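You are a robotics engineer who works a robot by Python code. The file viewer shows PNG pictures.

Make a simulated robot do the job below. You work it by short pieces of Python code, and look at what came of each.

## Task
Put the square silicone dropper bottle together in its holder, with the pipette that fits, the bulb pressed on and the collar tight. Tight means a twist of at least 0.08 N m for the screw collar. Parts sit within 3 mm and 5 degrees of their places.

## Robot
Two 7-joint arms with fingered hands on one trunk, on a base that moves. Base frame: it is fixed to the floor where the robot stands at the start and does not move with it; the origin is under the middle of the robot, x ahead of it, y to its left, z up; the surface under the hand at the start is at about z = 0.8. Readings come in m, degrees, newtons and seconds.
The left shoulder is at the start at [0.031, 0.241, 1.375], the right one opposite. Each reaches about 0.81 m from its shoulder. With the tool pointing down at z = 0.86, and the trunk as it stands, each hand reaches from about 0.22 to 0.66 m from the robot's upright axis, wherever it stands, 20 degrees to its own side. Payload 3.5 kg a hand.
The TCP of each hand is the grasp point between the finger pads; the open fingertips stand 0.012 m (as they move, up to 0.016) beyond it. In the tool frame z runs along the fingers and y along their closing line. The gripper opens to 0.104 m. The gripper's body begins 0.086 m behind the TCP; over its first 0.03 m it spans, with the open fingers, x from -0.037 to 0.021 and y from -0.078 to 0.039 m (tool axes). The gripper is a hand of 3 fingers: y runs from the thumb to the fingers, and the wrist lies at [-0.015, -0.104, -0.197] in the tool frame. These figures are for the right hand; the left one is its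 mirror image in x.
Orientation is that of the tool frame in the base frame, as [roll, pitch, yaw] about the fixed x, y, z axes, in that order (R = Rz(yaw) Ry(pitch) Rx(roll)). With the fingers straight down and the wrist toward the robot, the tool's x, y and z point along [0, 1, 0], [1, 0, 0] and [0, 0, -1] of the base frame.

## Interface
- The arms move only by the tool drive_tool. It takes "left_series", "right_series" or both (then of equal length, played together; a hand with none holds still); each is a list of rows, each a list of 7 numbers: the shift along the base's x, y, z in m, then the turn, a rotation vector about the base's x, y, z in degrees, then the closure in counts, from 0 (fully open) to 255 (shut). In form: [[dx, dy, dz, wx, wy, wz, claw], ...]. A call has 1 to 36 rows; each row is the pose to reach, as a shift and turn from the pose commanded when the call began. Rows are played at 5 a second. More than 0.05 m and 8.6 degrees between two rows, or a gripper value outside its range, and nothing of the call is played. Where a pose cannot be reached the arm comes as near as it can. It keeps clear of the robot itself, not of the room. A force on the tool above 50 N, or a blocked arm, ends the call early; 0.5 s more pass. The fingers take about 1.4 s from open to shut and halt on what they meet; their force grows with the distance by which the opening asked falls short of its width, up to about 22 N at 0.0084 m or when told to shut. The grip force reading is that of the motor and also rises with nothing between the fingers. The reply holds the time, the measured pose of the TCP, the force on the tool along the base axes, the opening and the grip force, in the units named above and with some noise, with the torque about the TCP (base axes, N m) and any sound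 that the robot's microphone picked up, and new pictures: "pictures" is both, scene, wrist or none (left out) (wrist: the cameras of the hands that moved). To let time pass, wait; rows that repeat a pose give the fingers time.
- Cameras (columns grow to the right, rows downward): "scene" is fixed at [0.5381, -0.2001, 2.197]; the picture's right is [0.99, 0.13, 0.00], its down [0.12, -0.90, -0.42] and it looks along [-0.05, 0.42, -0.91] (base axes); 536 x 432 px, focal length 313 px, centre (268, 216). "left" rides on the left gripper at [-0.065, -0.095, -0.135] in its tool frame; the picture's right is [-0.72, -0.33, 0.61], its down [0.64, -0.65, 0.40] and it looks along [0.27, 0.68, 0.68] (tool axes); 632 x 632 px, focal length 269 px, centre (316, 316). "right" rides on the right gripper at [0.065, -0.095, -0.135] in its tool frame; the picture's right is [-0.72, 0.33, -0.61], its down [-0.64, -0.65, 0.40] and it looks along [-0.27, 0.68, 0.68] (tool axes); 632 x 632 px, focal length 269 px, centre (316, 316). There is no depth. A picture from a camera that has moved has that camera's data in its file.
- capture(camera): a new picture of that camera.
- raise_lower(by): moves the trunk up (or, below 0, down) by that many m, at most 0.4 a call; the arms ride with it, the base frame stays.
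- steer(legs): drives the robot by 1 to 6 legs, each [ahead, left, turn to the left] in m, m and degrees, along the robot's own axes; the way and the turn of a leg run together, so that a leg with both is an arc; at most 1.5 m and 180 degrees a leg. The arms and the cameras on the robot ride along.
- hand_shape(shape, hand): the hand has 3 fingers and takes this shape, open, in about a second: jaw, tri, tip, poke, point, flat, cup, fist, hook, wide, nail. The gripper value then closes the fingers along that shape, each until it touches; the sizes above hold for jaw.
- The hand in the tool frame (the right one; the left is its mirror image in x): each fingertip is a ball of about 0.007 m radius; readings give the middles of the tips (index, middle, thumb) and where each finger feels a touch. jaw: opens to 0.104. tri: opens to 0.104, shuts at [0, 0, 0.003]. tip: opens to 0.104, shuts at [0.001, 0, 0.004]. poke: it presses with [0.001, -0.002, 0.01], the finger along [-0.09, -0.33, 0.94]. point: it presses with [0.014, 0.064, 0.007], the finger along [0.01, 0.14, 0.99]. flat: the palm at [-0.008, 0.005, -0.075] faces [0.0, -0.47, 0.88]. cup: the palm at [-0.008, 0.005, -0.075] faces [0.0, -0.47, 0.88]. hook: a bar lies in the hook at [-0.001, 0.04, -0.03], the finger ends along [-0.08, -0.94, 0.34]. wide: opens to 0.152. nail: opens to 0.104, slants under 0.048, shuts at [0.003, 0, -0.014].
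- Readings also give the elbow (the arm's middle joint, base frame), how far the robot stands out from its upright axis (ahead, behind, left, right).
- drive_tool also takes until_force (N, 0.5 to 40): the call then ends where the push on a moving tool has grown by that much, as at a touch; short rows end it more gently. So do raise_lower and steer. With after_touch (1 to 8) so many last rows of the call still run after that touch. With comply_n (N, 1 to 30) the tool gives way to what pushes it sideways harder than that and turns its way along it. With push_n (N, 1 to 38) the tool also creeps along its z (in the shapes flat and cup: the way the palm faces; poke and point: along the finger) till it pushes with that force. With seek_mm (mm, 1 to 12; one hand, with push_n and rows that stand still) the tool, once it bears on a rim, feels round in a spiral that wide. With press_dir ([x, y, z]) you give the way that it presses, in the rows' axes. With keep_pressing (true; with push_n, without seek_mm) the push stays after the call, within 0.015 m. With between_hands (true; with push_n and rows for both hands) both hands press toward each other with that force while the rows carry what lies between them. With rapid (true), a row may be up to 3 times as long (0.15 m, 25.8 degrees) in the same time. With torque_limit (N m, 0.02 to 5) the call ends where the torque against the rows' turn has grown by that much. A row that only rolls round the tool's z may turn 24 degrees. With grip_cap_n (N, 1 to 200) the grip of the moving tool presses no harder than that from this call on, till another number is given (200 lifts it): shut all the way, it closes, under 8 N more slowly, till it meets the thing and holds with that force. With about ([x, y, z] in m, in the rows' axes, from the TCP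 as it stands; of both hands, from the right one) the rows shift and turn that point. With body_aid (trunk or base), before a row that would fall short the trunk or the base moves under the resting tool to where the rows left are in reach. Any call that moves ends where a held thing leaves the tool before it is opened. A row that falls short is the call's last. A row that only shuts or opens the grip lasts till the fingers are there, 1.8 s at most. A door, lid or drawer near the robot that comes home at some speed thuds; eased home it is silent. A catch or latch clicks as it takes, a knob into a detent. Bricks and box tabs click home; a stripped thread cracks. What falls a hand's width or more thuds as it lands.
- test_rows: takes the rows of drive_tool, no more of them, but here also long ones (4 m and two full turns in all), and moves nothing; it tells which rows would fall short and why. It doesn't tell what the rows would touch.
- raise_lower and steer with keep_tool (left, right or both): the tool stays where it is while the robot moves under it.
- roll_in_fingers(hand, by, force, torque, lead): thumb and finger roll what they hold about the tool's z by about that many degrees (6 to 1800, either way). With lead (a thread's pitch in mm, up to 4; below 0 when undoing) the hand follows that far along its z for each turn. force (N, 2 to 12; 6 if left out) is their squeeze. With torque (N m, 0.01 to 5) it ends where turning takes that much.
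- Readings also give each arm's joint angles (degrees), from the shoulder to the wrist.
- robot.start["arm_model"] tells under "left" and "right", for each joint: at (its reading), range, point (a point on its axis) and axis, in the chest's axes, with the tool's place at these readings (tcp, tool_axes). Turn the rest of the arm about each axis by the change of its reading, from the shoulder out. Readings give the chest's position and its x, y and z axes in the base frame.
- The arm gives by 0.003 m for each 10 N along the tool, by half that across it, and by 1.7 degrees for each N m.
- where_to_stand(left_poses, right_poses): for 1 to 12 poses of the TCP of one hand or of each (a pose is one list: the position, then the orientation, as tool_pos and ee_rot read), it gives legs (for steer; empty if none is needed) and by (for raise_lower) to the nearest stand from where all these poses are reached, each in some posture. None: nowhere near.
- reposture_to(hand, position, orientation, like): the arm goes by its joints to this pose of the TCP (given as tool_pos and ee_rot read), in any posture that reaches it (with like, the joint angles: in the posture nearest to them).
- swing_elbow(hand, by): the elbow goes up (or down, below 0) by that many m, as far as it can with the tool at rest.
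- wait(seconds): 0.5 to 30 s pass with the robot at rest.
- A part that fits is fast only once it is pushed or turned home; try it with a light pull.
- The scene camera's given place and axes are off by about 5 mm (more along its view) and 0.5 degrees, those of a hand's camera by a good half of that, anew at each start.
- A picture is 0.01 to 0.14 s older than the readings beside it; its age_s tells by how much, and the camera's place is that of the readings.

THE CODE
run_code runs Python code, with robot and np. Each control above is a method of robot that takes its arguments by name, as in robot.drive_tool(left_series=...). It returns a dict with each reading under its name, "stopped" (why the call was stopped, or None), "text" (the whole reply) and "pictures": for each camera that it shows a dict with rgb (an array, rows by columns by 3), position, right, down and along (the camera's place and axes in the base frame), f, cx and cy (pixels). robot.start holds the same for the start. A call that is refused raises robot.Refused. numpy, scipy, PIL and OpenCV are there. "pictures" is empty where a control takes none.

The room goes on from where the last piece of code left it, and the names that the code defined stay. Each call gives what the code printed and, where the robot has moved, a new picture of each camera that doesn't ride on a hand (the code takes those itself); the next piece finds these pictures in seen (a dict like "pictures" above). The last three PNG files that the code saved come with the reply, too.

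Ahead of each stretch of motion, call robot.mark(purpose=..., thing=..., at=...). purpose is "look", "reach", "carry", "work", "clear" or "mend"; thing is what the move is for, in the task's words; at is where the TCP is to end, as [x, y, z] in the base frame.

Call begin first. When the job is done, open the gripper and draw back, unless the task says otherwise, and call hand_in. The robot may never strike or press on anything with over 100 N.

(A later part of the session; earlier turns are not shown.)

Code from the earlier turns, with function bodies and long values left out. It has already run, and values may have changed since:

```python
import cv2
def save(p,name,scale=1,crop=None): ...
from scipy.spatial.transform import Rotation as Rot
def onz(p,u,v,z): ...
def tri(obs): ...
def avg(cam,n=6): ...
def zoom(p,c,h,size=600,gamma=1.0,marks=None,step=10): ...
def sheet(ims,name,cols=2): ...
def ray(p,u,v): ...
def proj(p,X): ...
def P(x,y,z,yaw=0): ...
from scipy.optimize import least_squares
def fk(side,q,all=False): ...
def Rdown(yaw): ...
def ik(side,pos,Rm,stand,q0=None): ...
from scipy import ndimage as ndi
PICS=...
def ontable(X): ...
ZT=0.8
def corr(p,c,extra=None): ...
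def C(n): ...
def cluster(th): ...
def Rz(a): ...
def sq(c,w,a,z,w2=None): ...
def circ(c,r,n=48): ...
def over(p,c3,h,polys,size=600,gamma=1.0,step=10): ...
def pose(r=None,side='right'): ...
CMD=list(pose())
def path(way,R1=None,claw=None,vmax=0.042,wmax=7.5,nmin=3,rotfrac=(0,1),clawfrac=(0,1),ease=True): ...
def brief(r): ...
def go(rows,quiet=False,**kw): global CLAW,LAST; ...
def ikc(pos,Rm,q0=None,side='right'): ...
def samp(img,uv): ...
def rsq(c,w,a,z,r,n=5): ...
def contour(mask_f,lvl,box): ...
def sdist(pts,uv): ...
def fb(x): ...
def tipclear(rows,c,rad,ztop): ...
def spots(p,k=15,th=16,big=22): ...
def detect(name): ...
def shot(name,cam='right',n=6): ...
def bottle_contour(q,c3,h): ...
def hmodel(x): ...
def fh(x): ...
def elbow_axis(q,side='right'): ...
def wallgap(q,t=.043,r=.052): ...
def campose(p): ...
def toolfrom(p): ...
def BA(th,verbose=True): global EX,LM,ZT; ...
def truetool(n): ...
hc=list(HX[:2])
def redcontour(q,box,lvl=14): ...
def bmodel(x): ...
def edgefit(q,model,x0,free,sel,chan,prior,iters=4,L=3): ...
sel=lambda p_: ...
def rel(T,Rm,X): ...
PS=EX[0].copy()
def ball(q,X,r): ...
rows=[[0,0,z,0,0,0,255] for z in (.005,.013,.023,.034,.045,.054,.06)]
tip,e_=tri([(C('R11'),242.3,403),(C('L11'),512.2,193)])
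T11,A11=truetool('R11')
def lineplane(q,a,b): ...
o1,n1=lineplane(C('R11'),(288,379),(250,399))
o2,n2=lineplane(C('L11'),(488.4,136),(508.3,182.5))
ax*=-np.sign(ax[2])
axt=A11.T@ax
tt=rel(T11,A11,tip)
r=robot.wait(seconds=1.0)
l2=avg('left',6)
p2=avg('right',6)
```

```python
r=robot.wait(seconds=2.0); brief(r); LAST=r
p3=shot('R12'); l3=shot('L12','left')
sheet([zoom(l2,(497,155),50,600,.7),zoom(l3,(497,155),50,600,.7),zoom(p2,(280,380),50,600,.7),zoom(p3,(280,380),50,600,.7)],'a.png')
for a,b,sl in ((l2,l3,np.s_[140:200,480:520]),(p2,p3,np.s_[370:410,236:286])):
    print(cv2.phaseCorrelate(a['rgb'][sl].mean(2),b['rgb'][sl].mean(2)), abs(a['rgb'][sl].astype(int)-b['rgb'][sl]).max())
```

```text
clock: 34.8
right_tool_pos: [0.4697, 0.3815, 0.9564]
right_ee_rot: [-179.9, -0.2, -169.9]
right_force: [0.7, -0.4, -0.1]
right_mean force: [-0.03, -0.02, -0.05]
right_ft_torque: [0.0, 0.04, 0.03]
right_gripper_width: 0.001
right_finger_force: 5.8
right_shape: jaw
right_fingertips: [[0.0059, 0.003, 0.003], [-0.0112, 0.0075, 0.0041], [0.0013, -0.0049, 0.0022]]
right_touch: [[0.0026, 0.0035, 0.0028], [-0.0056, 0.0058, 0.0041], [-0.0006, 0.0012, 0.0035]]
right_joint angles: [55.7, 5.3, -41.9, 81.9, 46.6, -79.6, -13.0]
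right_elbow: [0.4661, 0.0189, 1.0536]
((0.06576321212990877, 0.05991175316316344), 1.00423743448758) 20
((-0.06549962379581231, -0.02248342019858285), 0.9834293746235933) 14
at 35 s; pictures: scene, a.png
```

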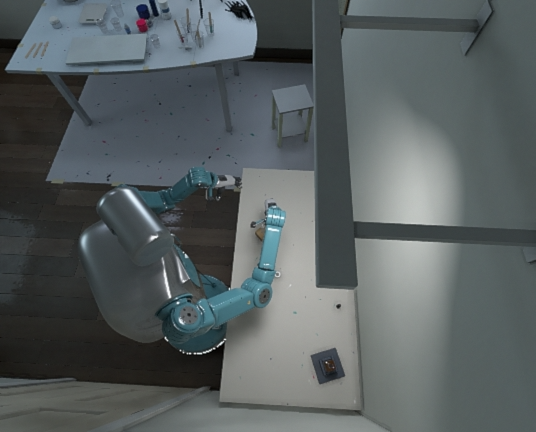

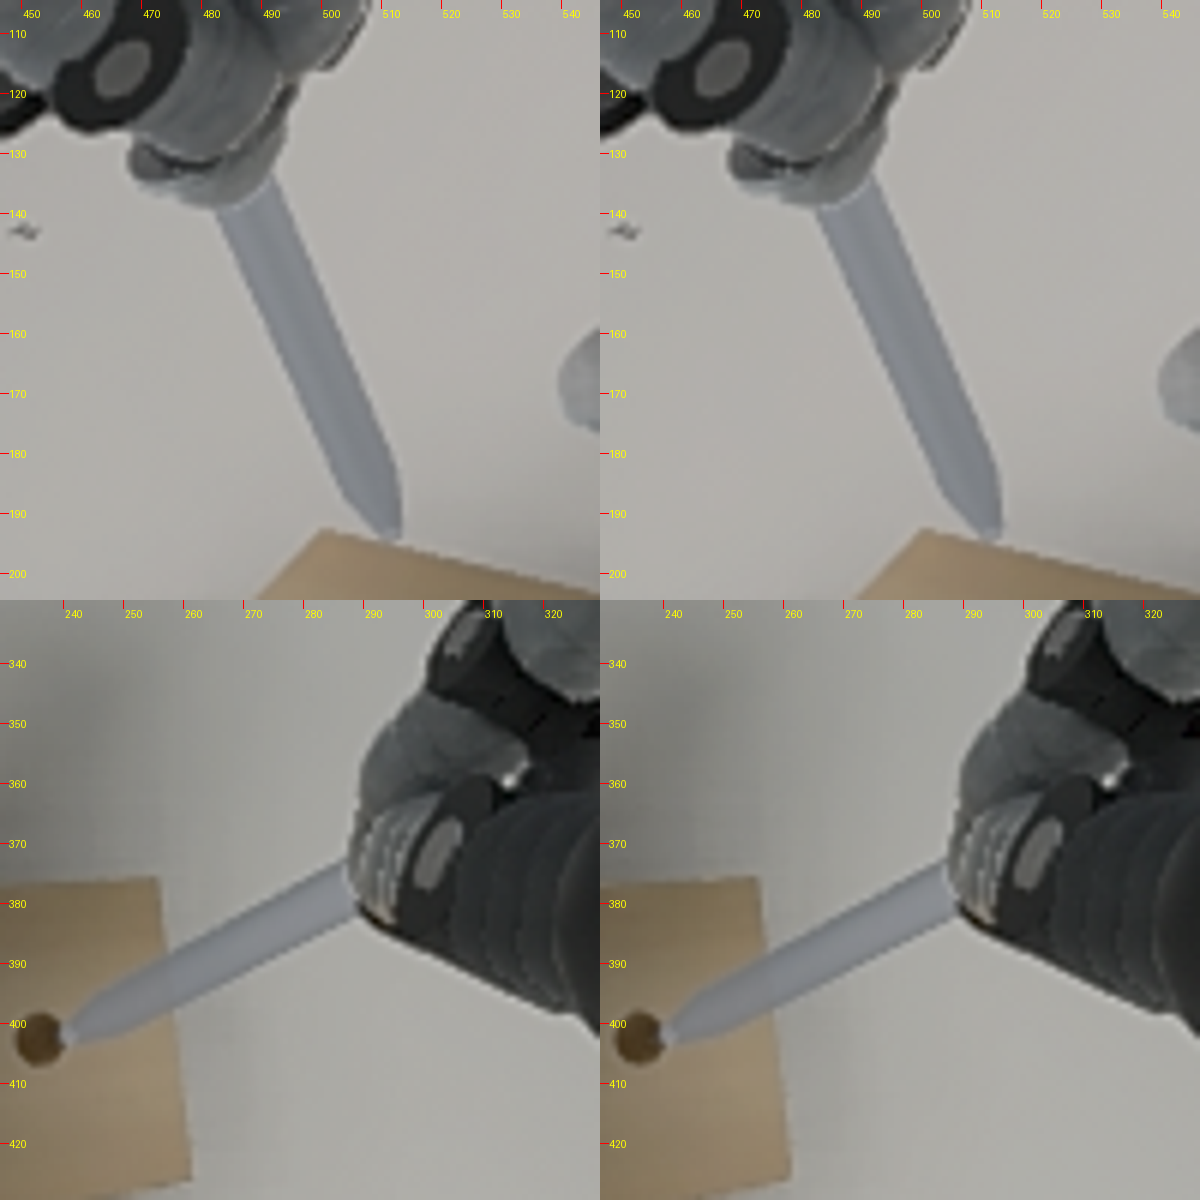

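```python
BA(0.002,False)
def tubeline(q,a,b,half=8,n=25):
    a=np.array(a,float);b=np.array(b,float); d=(b-a)/np.linalg.norm(b-a); nr=np.array([-d[1],d[0]]); rgb=q['rgb'].astype(float)
    img=ndi.gaussian_filter(rgb[...,0],.5); cs=[]
    for t in np.linspace(0,1,n):
        p_=a+(b-a)*t; ss=np.linspace(-half,half,half*16+1); g=np.gradient(samp(img,p_+ss[:,None]*nr)); m=len(ss)//2
        def cen(w,s_): w=np.clip(w-.6*w.max(),0,None); return w@s_/w.sum()
        cs.append(p_+nr*(cen(-g[:m],ss[:m])+cen(g[m:],ss[m:]))/2)
    cs=np.array(cs); c=cs.mean(0); v=np.linalg.svd(cs-c)[2][0]; return c-v*15,c+v*15
T12,A12=truetool('R12'); tip,e_=tri([(C('R12'),240.5,402),(C('L12'),511.6,193.4)]); tt=rel(T12,A12,tip)
o1,n1=lineplane(C('R12'),*tubeline(C('R12'),(285,378.7),(261,391.7))); o2,n2=lineplane(C('L12'),*tubeline(C('L12'),(489,141),(505.5,179)))
ax=np.cross(n1,n2); ax/=np.linalg.norm(ax); ax*=-np.sign(ax[2]); axt=A12.T@ax; print(tt,e_,axt,np.degrees(np.arccos(axt[2])),tt+axt*(.004-tt[2])/axt[2])
def upright(yaw,axt):
    R_=Rdown(yaw); a=R_@axt; w=np.cross(a,[0,0,-1]); return Rot.from_rotvec(w/np.linalg.norm(w)*np.arcsin(np.linalg.norm(w))).as_matrix()@R_
NK=np.array([hc[0]-.0004,hc[1]-.0003,ZT+.007+.0845])
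Rn=upright(0,axt); Tn=NK+[0,0,.010]-Rn@tt; print(Tn,ikc(Tn,Rn),wallgap(ikc(Tn,Rn)[0]),ikc(Tn-[0,0,.09],Rn),wallgap(ikc(Tn-[0,0,.09],Rn)[0]))
rows=path([[.53,.31,.975],[.67,.08,1.0],[.76,-.13,1.003],Tn],Rn,rotfrac=(.05,.88),vmax=.038,wmax=7)
t=robot.test_rows(right_series=rows)['text']; print(len(rows),t)
if 'every row' in t:
    r=go(rows); print('wall gap',wallgap(r['right_joint angles'])); p=shot('R13'); save(p,'r.png',1.6)
    T13,A13=truetool('R13')
    sheet([over(C('R13'),NK+[0,0,.02],55,[circ(NK,.0097),T13+A13@tt,NK],1000,gamma=.6)],'a.png',1)
```

```text
[ 0.0018 -0.0078  0.0885] [array([ 0.5, -0.2]), array([0.5, 0.2])] [ 0.0452 -0.1382  0.9894] 8.362699910471537 [-0.0021  0.004   0.004 ]
[ 0.7744 -0.1792  0.991 ] (array([  5.,  42.,  35., 111.,  23., -87.,  21.]), np.float64(0.0), array([ 0.43, -0.28,  1.02])) 0.032 (array([ -2.,  38.,  30., 104.,  19., -71.,  24.]), np.float64(0.0), array([ 0.39, -0.28,  1.  ])) 0.029
23 every row is in reach
right fingertips at the last pose, as now bent (base frame): [[0.777, -0.174, 0.988], [0.782, -0.191, 0.988], [0.769, -0.179, 0.988]]
clock: 40.7
right_tool_pos: [0.7708, -0.1668, 0.9948]
right_ee_rot: [171.7, 2.9, 89.9]
right_force: [0.0, -0.1, 0.8]
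right_ft_torque: [0.01, 0.01, -0.01]
right_gripper_width: 0.0
right_finger_force: 8.2
right_shape: jaw
right_fingertips: [[0.0059, 0.003, 0.003], [-0.0104, 0.0075, 0.0035], [-0.0005, -0.0041, 0.0023]]
right_touch: [-, [-0.007, 0.0062, 0.0042], [0.0002, 0.0001, 0.0028]]
right_joint angles: [-1.1, 50.7, 30.5, 112.0, 27.6, -84.1, 32.2]
right_elbow: [0.4312, -0.3148, 1.0535]
right joints allow a turn about the tool's z of: [190.0, -190.0]
the right forearm leant on something, up to 36 N
hardest press of base, trunk or arm so far: 33 N
stops so far: 1
stopped in row 23 (right hand): the arm was blocked (forearm on something outside); the commanded pose is now the measured one
stopped stopped in row 23 (right hand): the arm was blocked (forearm on something outside); the commanded pose is now the measured one | meas-cmd mm [0. 0. 0.]
wall gap -0.004
at 41 s; hardest press of base, trunk or arm so far: 33 N; pictures: scene, r.png, a.png
```

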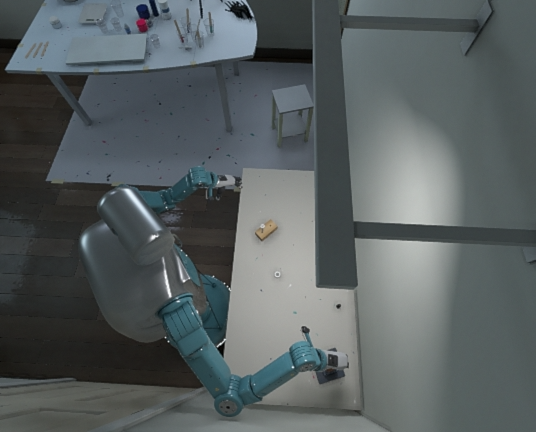

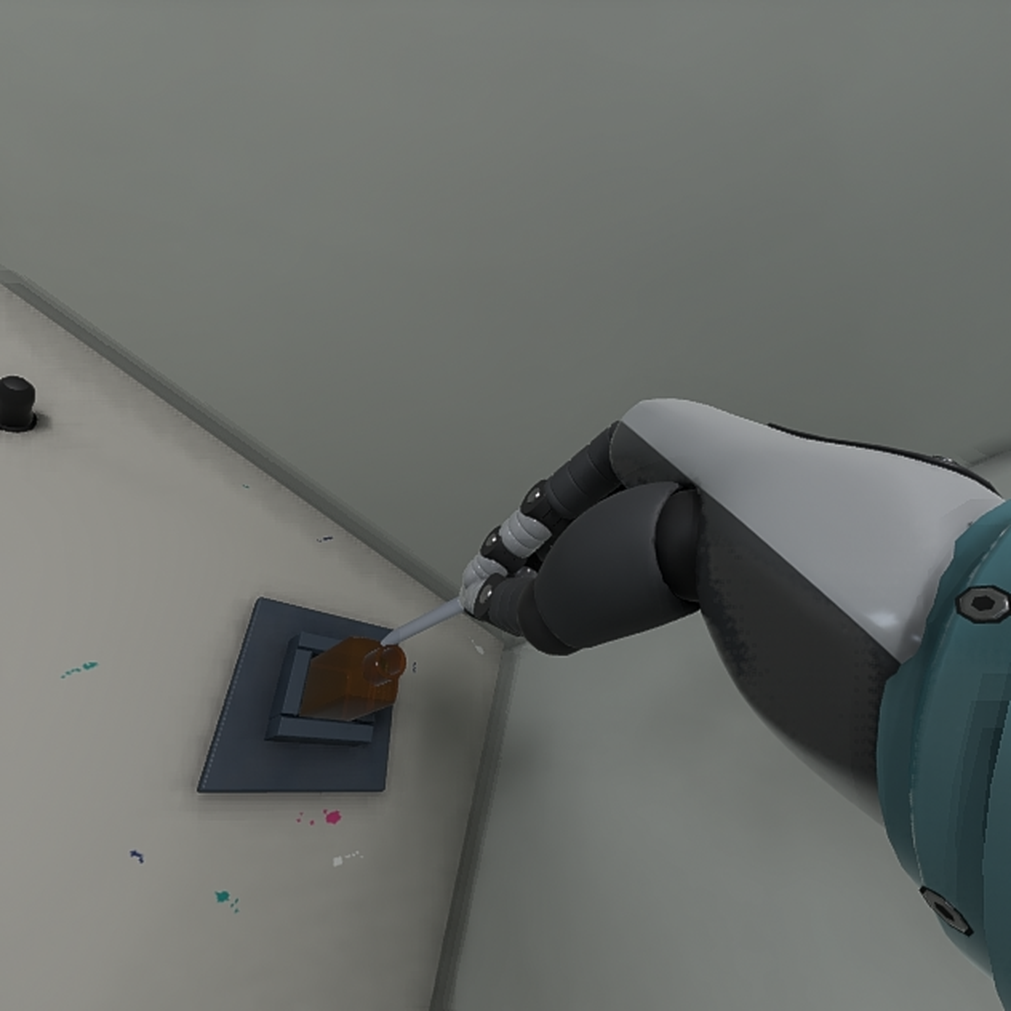

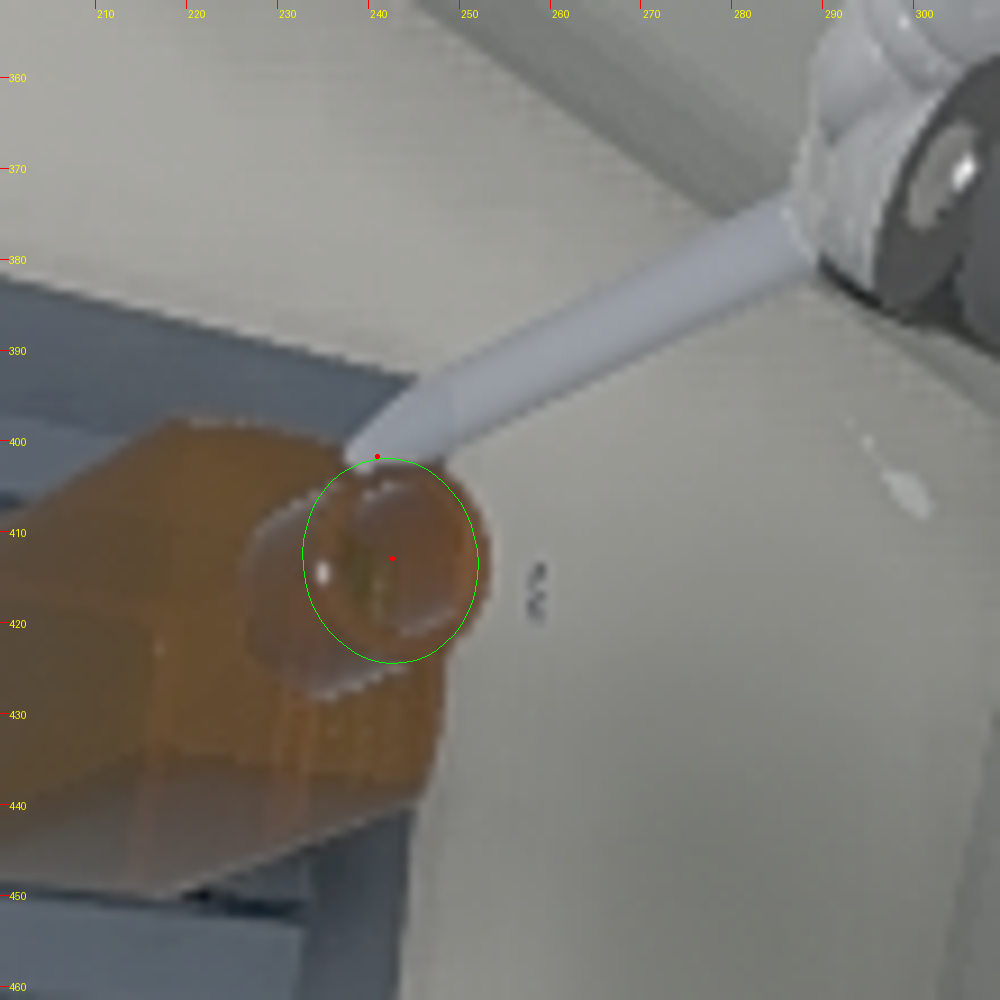

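```python
robot.mark(purpose='mend',thing='elbow away from the wall',at=list(CMD[0]))
r=robot.swing_elbow(hand='right',by=-0.04); brief(r); LAST=r; print('wall gap',wallgap(r['right_joint angles']),r['stopped'])
if not r['stopped'] and wallgap(r['right_joint angles'])>0.005:
    r=robot.steer(legs=[[0.058,0.082,0]],keep_tool='right'); print(r['text']); LAST=r; print('wall gap',wallgap(r['right_joint angles']))
CMD[:]=pose(r)
p=shot('R14'); BA(0.003,False); T14,A14=truetool('R14')
sheet([over(C('R14'),NK+[0,0,.02],55,[circ(NK,.0097),T14+A14@tt,NK],1000,gamma=.6)],'a.png',1)
```

```text
clock: 41.5
right_tool_pos: [0.7721, -0.1643, 0.9942]
right_ee_rot: [171.8, 2.8, 89.9]
right_force: [0.1, 0.2, -0.2]
right_ft_torque: [0.02, -0.01, 0.01]
right_gripper_width: 0.0
right_finger_force: 5.9
right_shape: jaw
right_fingertips: [[0.0059, 0.003, 0.003], [-0.0104, 0.0075, 0.0035], [0.0008, -0.0047, 0.0015]]
right_touch: [-, [-0.006, 0.0064, 0.0035], [0.0015, 0.0016, 0.0034]]
right_joint angles: [7.8, 40.7, 33.1, 112.0, 20.9, -89.3, 20.7]
right_elbow: [0.4317, -0.2708, 1.015]
hardest press of base, trunk or arm so far: 33 N
stops so far: 1
wall gap 0.046 None
clock: 44.5
left_tool_pos: [0.2628, 0.5687, 0.9645]
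left_ee_rot: [180.0, -0.1, 130.2]
left_force: [-0.1, -0.5, 0.2]
left_ft_torque: [0.01, 0.0, 0.0]
left_gripper_width: 0.1037
left_finger_force: 0.0
left_shape: jaw
left_fingertips: [[-0.0058, 0.0585, 0.0028], [0.0111, 0.0588, 0.0045], [-0.0007, -0.0594, 0.0021]]
left_joint angles: [22.5, 18.9, -12.8, 132.5, 13.2, -107.2, 23.0]
left_elbow: [-0.0219, 0.4776, 0.9663]
right_tool_pos: [0.7726, -0.1652, 0.9947]
right_ee_rot: [171.8, 2.9, 89.9]
right_force: [-0.6, 0.3, -0.3]
right_ft_torque: [0.01, -0.02, -0.01]
right_gripper_width: 0.0
right_finger_force: 5.8
right_shape: jaw
right_fingertips: [[0.0059, 0.003, 0.003], [-0.0104, 0.0075, 0.0035], [0.0008, -0.0047, 0.0015]]
right_touch: [-, [-0.0059, 0.0059, 0.0045], [0.0009, 0.0009, 0.0034]]
right_joint angles: [0.2, 42.7, 49.8, 103.5, 30.2, -83.1, 7.2]
right_elbow: [0.4036, -0.2004, 1.0243]
trunk travel left (down, up): [-0.328, 0.426]
robot x, y, heading: [0.0664, 0.1132, 40.4]
stands out: [0.517, 0.24, 0.395, 0.714]
chest position: [0.0945, 0.1426, 1.2335]
chest axes: [[0.7578, 0.6438, -0.1064], [-0.6475, 0.7621, 0.0], [0.0811, 0.0689, 0.9943]]
hardest press of base, trunk or arm so far: 33 N
stops so far: 1
wall gap 0.115
at 44 s; hardest press of base, trunk or arm so far: 33 N; pictures: scene, a.png
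```

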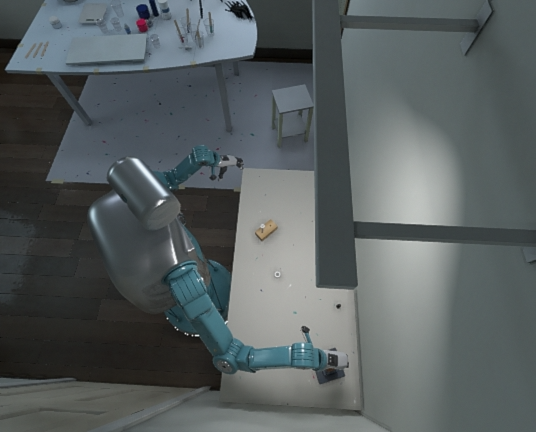

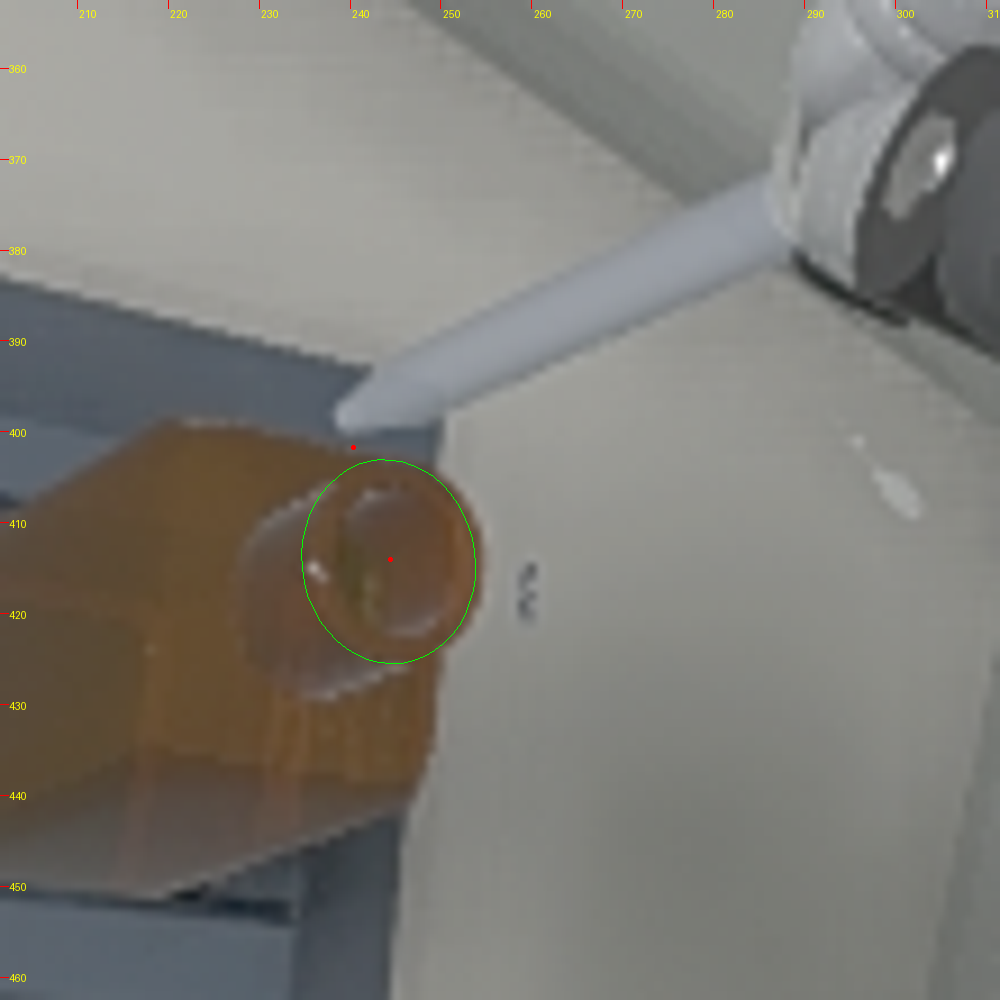

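```python
def onsphere(q,u,v,c,L):
    o,d=ray(q,u,v); b=d@(c-o); t=b+np.sqrt(L*L-(np.linalg.norm(c-o)**2-b*b)); return o+t*d
piv=np.array([-.0021,.004,.004]); Lp=np.linalg.norm(tt-piv)
def pipstate(n,uv):
    T,A=truetool(n); q=C(n); tipw=onsphere(q,*uv,T+A@piv,Lp); t2=rel(T,A,tipw); a2=(t2-piv)/Lp
    return tipw,t2,a2,np.degrees(A@a2)[:2]
print('R12',pipstate('R12',(240.5,402))); print('R13',pipstate('R13',(239.3,401.5))); print('R14',pipstate('R14',(239.7,398.4)))
for n,uv in (('R13',(243.7,413)),('R14',(245.1,414.2))): print('neck',onz(C(n),*uv,NK[2]))
print(NK,T14,CMD[0])
sheet([over(C('R14'),NK,18,[circ(onz(C('R14'),245.1,414.2,NK[2]),r_) for r_ in (.0095,.007)],800,gamma=.6),over(C('R8'),NK,18,[circ(onz(C('R14'),245.1,414.2,NK[2]),r_) for r_ in (.0095,.007)],800,gamma=.6)],'a.png')
```

```text
R12 (array([0.4697, 0.3728, 0.8685]), array([ 0.0016, -0.0079,  0.0885]), array([ 0.0435, -0.1398,  0.9892]), array([-1.2136, -8.2537]))
R13 (array([ 0.777 , -0.1682,  0.9067]), array([ 0.0028, -0.0082,  0.0884]), array([ 0.0569, -0.143 ,  0.9881]), array([0.0408, 0.4593]))
R14 (array([ 0.7798, -0.1654,  0.9066]), array([ 0.0038, -0.0058,  0.0886]), array([ 0.0691, -0.1146,  0.991 ]), array([1.616 , 1.1122]))
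neck [ 0.779  -0.1821  0.8923]
neck [ 0.7792 -0.182   0.8923]
[ 0.7789 -0.1814  0.8923] [ 0.7729 -0.1648  0.9952] [ 0.7726 -0.1652  0.9947]
at 44 s; hardest press of base, trunk or arm so far: 33 N; pictures: a.png
```

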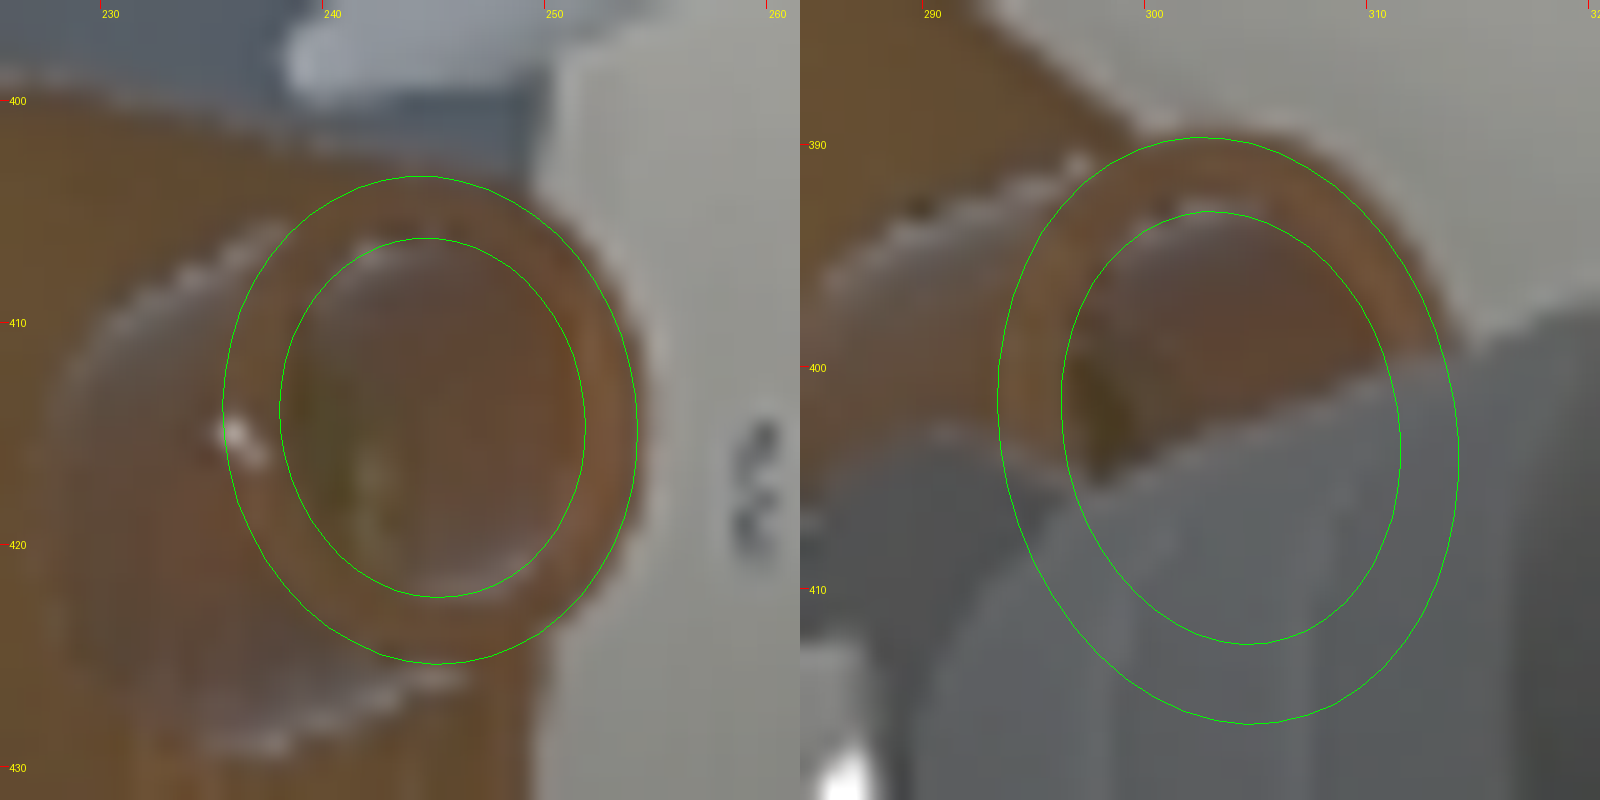

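```python
NK=np.array([0.7792,-0.1820,0.8923])
tipw,t2,a2,_=pipstate('R14',(239.7,398.4))
robot.mark(purpose='carry',thing='the pipette that fits, into the bottle',at=[0.775,-0.180,0.906])
Rn=upright(0,(a2+axt)/np.linalg.norm(a2+axt))
def aim(n,Rn,ptool,X):
    # commanded TCP so that the tool point ptool lands on X, allowing for the present offset seen in picture n
    T,A=truetool(n); Rt=(Rn@CMD[1].T)@A; return CMD[0]+(np.array(X)-Rt@ptool-T)
Ta=aim('R14',Rn,t2,NK+[0,0,.010]); Tb=aim('R14',Rn,piv,NK+[0,0,Lp-.055]); print(Ta,Tb)
rows=path([(CMD[0]+Ta)/2+[0,-.002,.001],Ta],Rn,nmin=4)
rv=rows[-1][3:6]
for s_ in (.08,.2,.35,.52,.7,.87,1.0): rows.append(list(Ta+(Tb-Ta)*s_-CMD[0])+rv+[255])
r=go(rows); print('wall gap',wallgap(r['right_joint angles']))
p=shot('R15'); BA(0.002,False); T15,A15=truetool('R15')
sheet([over(C('R15'),NK+[0,0,-.005],55,[circ(NK,.0095),circ(NK,.007),T15+A15@t2,T15+A15@piv],1000,gamma=.6)],'a.png',1)
```

```text
[ 0.7734 -0.1812  0.9905] [ 0.7745 -0.1801  0.9255]
clock: 47.0
right_tool_pos: [0.7751, -0.1801, 0.9258]
right_ee_rot: [172.7, 3.0, 90.1]
right_force: [0.1, 0.1, 0.0]
right_ft_torque: [-0.03, 0.0, 0.0]
right_gripper_width: 0.0
right_finger_force: 5.6
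right_shape: jaw
right_fingertips: [[0.0059, 0.003, 0.003], [-0.0104, 0.0075, 0.0035], [0.0008, -0.0047, 0.0015]]
right_touch: [-, [-0.0055, 0.0058, 0.0045], [0.0006, 0.0001, 0.003]]
right_joint angles: [-2.0, 37.5, 48.9, 96.6, 28.7, -72.7, 2.7]
right_elbow: [0.391, -0.1852, 1.0037]
right joints allow a turn about the tool's z of: [150.0, -100.0]
hardest press of base, trunk or arm so far: 33 N
stops so far: 1
stopped None | meas-cmd mm [ 0.6 -0.   0.3]
wall gap 0.126
at 47 s; hardest press of base, trunk or arm so far: 33 N; pictures: scene, a.png
```

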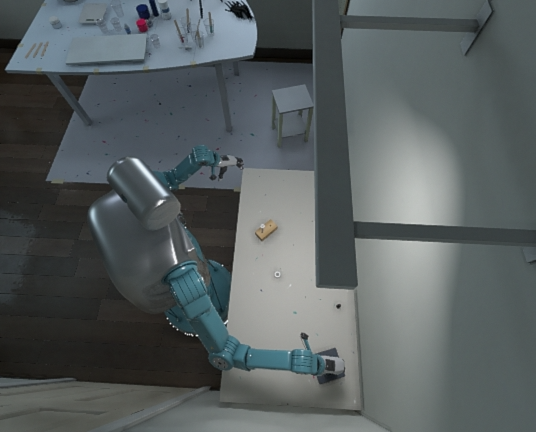

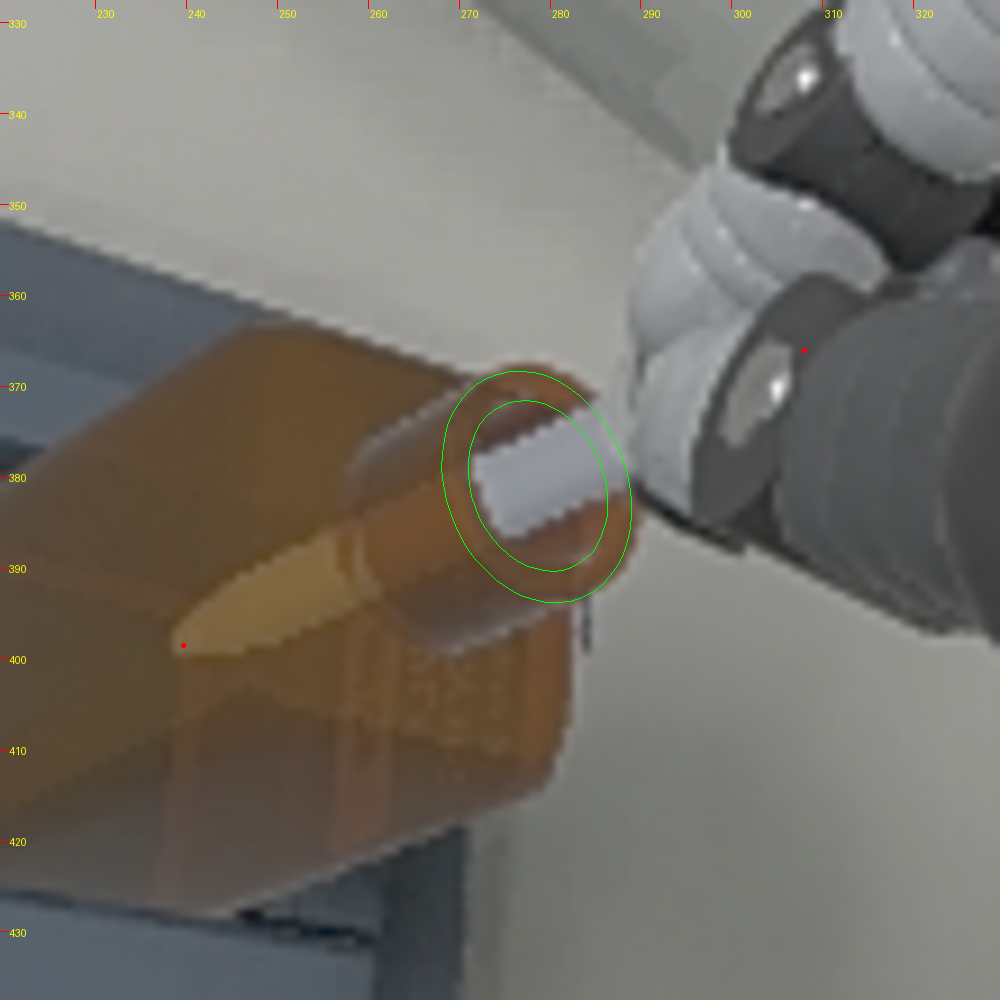

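```python
dd=NK-(T15+A15@piv); print(dd)
rows=[[dd[0]*.7,dd[1]*.7,-z,0,0,0,255] for z in (.004,.008,.012,.015,.018,.020,.022,.0235,.025)]
r=go(rows,until_force=3.5)
p=shot('R16'); BA(0.002,False); T16,A16=truetool('R16'); print(T16,'pivot over neck',T16+A16@piv-NK)
sheet([over(C('R16'),NK+[0,0,-.015],55,[circ(NK,.0095),NK+[0,0,-.0764]],1000,gamma=.6)],'a.png',1)
```

```text
[-0.0004  0.0004 -0.0312]
clock: 49.2
right_tool_pos: [0.774, -0.1788, 0.905]
right_ee_rot: [172.6, 2.9, 90.1]
right_force: [-0.7, -0.2, 0.7]
right_ft_torque: [-0.02, -0.02, -0.03]
right_gripper_width: 0.0
right_finger_force: 7.2
right_shape: jaw
right_fingertips: [[0.0059, 0.003, 0.003], [-0.0109, 0.0058, 0.0038], [0.0002, -0.0037, 0.002]]
right_touch: [-, [-0.007, 0.0054, 0.0034], [-0.0007, 0.0009, 0.0028]]
right_joint angles: [-2.2, 35.9, 47.9, 94.9, 27.8, -69.5, 2.1]
right_elbow: [0.3822, -0.1825, 0.9998]
right joints allow a turn about the tool's z of: [150.0, -90.0]
hardest press of base, trunk or arm so far: 33 N
stops so far: 1
stopped in row 9 (right hand): the force on the tool changed by as much as was asked; the commanded pose now lies on the row's line, as far along as the tool got
stopped stopped in row 9 (right hand): the force on the tool changed by as much as was asked; the commanded pose now lies on the row's line, as far along as the tool got | meas-cmd mm [0. 0. 0.]
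[ 0.7753 -0.1789  0.9066] pivot over neck [0.0006 0.0009 0.011 ]
at 49 s; hardest press of base, trunk or arm so far: 33 N; pictures: scene, a.png
```

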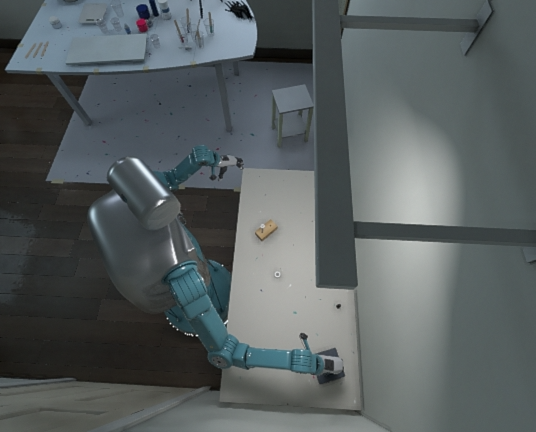

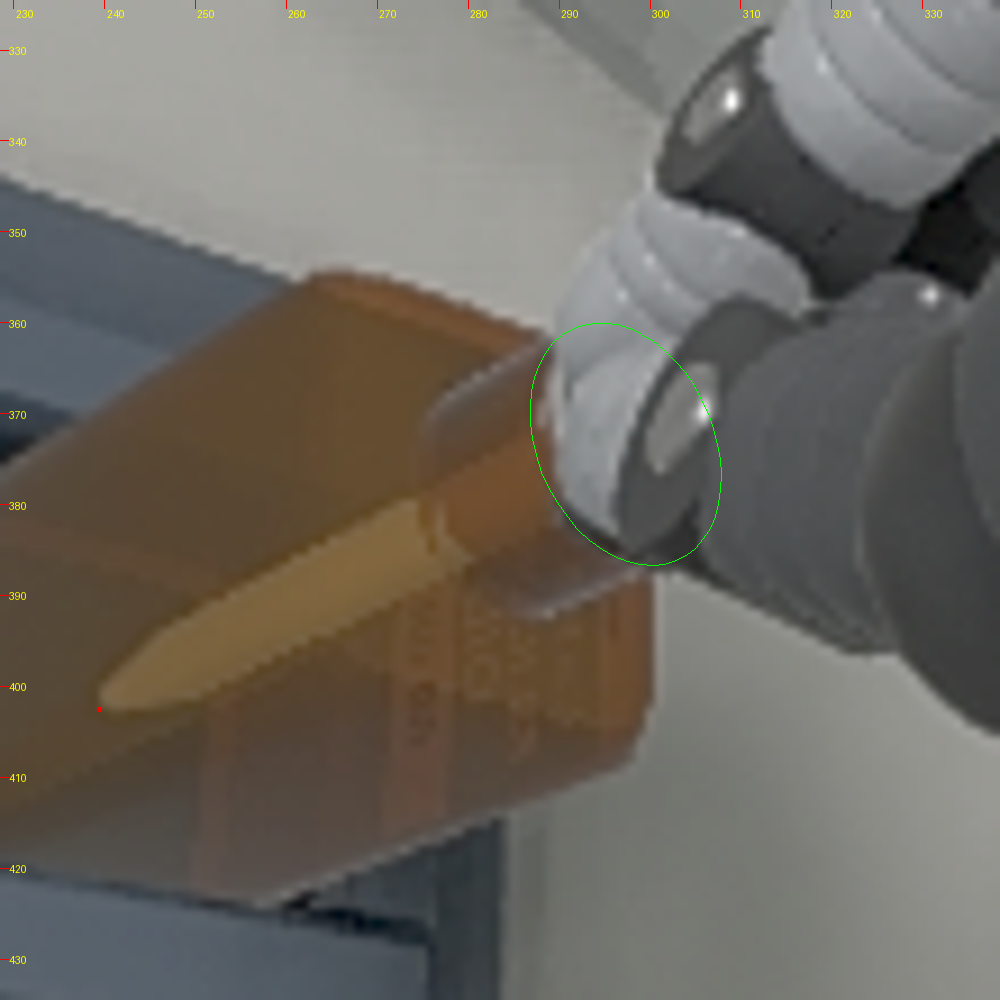

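```python
robot.mark(purpose='clear',thing='the pipette',at=[0.779,-0.165,0.935])
CLAW=140
rows=[[0,0,0,0,0,0,200],[0,0,0.001,0,0,0,140]]+path([[.776,-.177,.92],[.779,-.165,.935]],Rdown(0),vmax=.02)
r=go(rows); p=shot('R17'); BA(0.002,False)
sheet([over(C('R17'),NK+[0,0,-.015],50,[circ(NK+[0,0,.002],.0095),circ(NK+[0,0,.0138],.003),NK+[0,0,-.0764]],1000,gamma=.7)],'a.png',1); save(p,'r.png',1.6)
```

```text
clock: 51.2
right_tool_pos: [0.7794, -0.1651, 0.9339]
right_ee_rot: [179.8, 0.5, 89.8]
right_force: [-0.1, 0.2, 1.4]
right_ft_torque: [-0.05, 0.0, 0.04]
right_gripper_width: 0.0491
right_finger_force: 0.0
right_shape: jaw
right_fingertips: [[0.0056, 0.0312, 0.0027], [-0.0111, 0.0314, 0.0027], [-0.0008, -0.0321, 0.0027]]
right_joint angles: [3.4, 42.8, 45.0, 91.4, 31.2, -80.8, 5.3]
right_elbow: [0.4137, -0.1873, 1.0212]
right joints allow a turn about the tool's z of: [130.0, -80.0]
hardest press of base, trunk or arm so far: 33 N
stops so far: 1
stopped None | meas-cmd mm [ 0.4 -0.1 -1.1]
at 51 s; hardest press of base, trunk or arm so far: 33 N; pictures: scene, a.png, r.png
```

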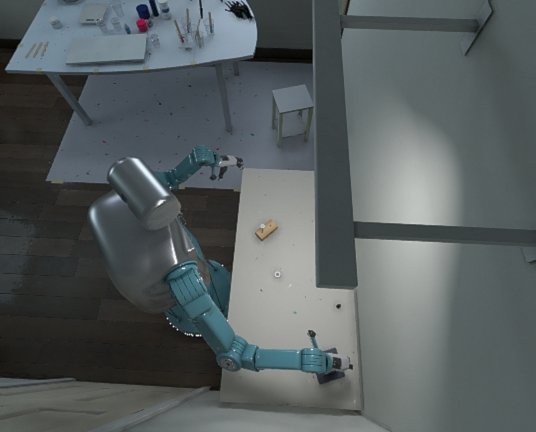

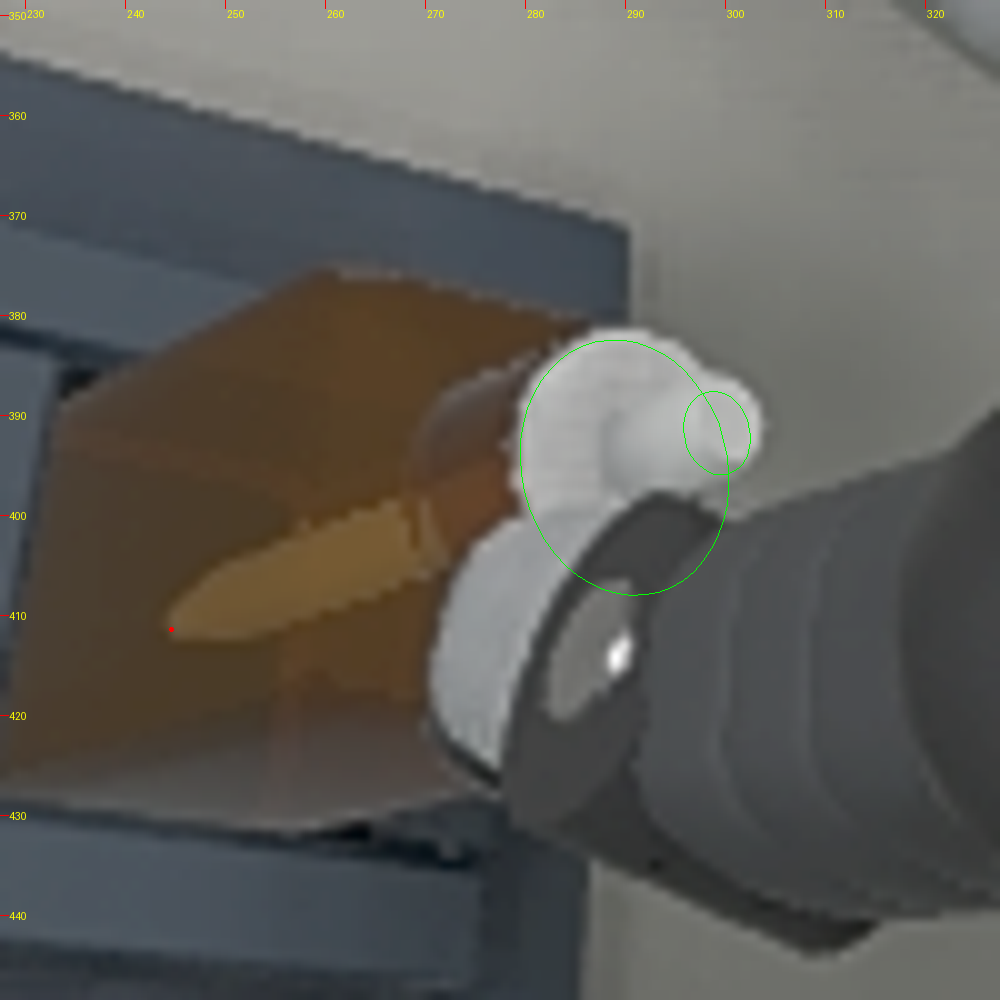

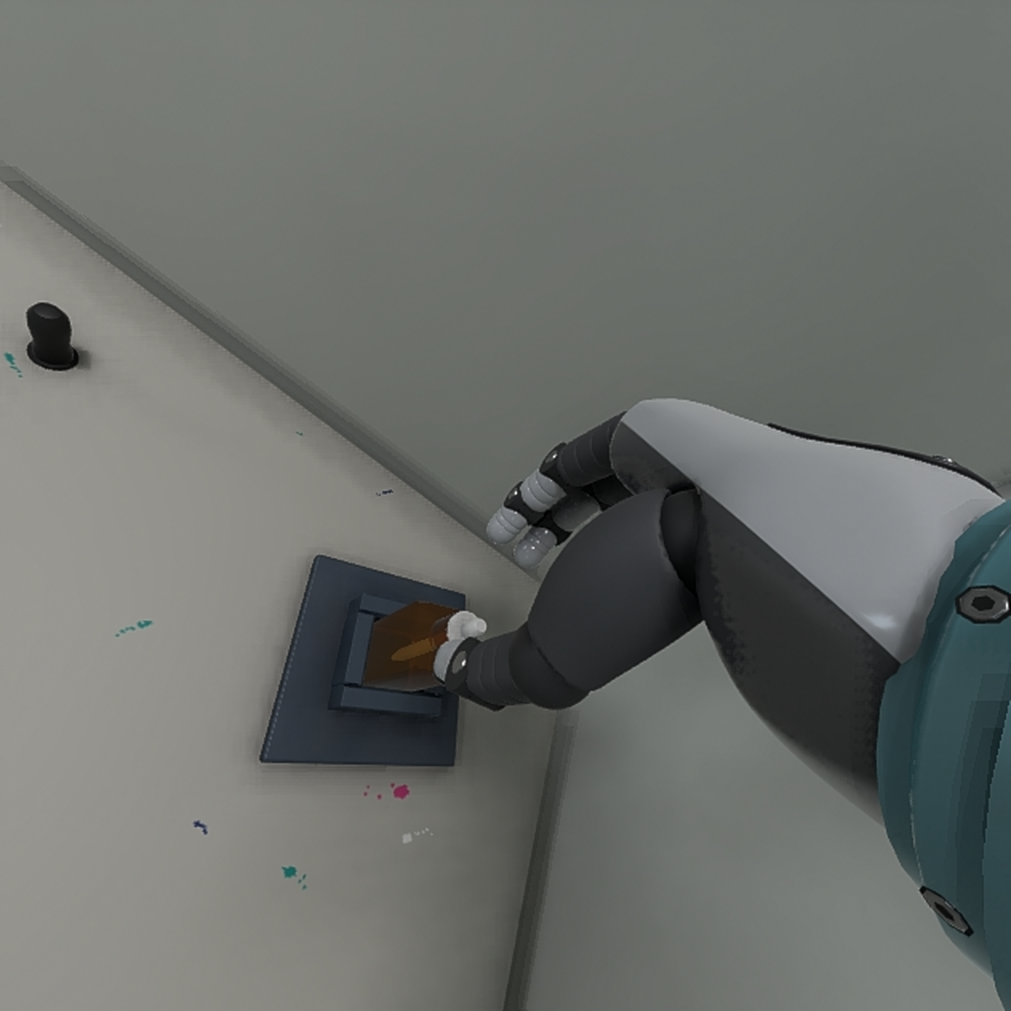

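```python
bu=np.array([.8105,.056])
def darkcontour(q,c3,h):
    a=q['rgb'].astype(np.float32).mean(2); c=proj(q,c3).astype(int)
    box=(max(c[0]-h,0),max(c[1]-h,0),min(c[0]+h,632),min(c[1]+h,632)); sub=a[box[1]:box[3],box[0]:box[2]]
    return contour(-a,-(np.median(sub)+np.percentile(sub,8))/2,box)
bl={n:darkcontour(C(n),[*bu,ZT+.017],h) for n,h in (('R4',30),('R5',30),('R6',28),('R7',30),('R8',25),('R17',30),('R2',16),('R0',14),('L0',14))}
zs=np.array([0,.002,.0021,.006,.011,.016,.021,.026,.030,.033])
def bulb_rings(x):
    rs=x[3:]; z=zs.copy(); z[-1]=x[2]; z[-2]=x[2]-.003
    rs=np.r_[rs[0],rs]
    return [circ([x[0],x[1],ZT+zz],r_,24) for zz,r_ in zip(z,rs)]
def fbu(x):
    rg=bulb_rings(x); out=[]
    for n,pts in bl.items():
        q=C(n); uv=[proj(q,r_) for r_ in rg]
        out.append(np.min([sdist(pts,np.r_[a,b]) for a,b in zip(uv[:-1],uv[1:])],0))
    return np.r_[np.concatenate(out),np.diff(x[4:-1],2)*300]
s=least_squares(fbu,[*bu,.034,.0098,.0075,.007,.0065,.007,.007,.007,.006,.003],x_scale=.001,loss='soft_l1',f_scale=.3,max_nfev=25); UX=s.x; print(UX,np.median(abs(s.fun)))
bu=UX[:2]
sheet([over(C(n),[*bu,ZT+.017],26,bulb_rings(UX)[::3],600,gamma=.45) for n in ('R4','R6','R17')]+[zoom(C(n),proj(C(n),[*bu,ZT+.017]),26,600,gamma=.4) for n in ('R5','R7','R13')],'a.png',3)
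co,e_=tri([(C('L0'),441,351),(C('R0'),86.5,239),(C('R3'),223.6,224)]); print(co,e_)
sheet([over(C(n),co,22,[circ(co,.0138),circ(co,.0083),circ([co[0],co[1],ZT],.0138)],600) for n in ('R3','R1','R2')],'b.png',3)
```

```text
[0.8135 0.057  0.0331 0.0095 0.0072 0.0072 0.0061 0.0067 0.0072 0.0072
 0.0063 0.0044] 0.16684111683063918
[0.5348 0.1592 0.8181] [array([-0.1,  0. ]), array([0.1, 0.2]), array([-0. , -0.1])]
at 51 s; hardest press of base, trunk or arm so far: 33 N; pictures: a.png, b.png
```

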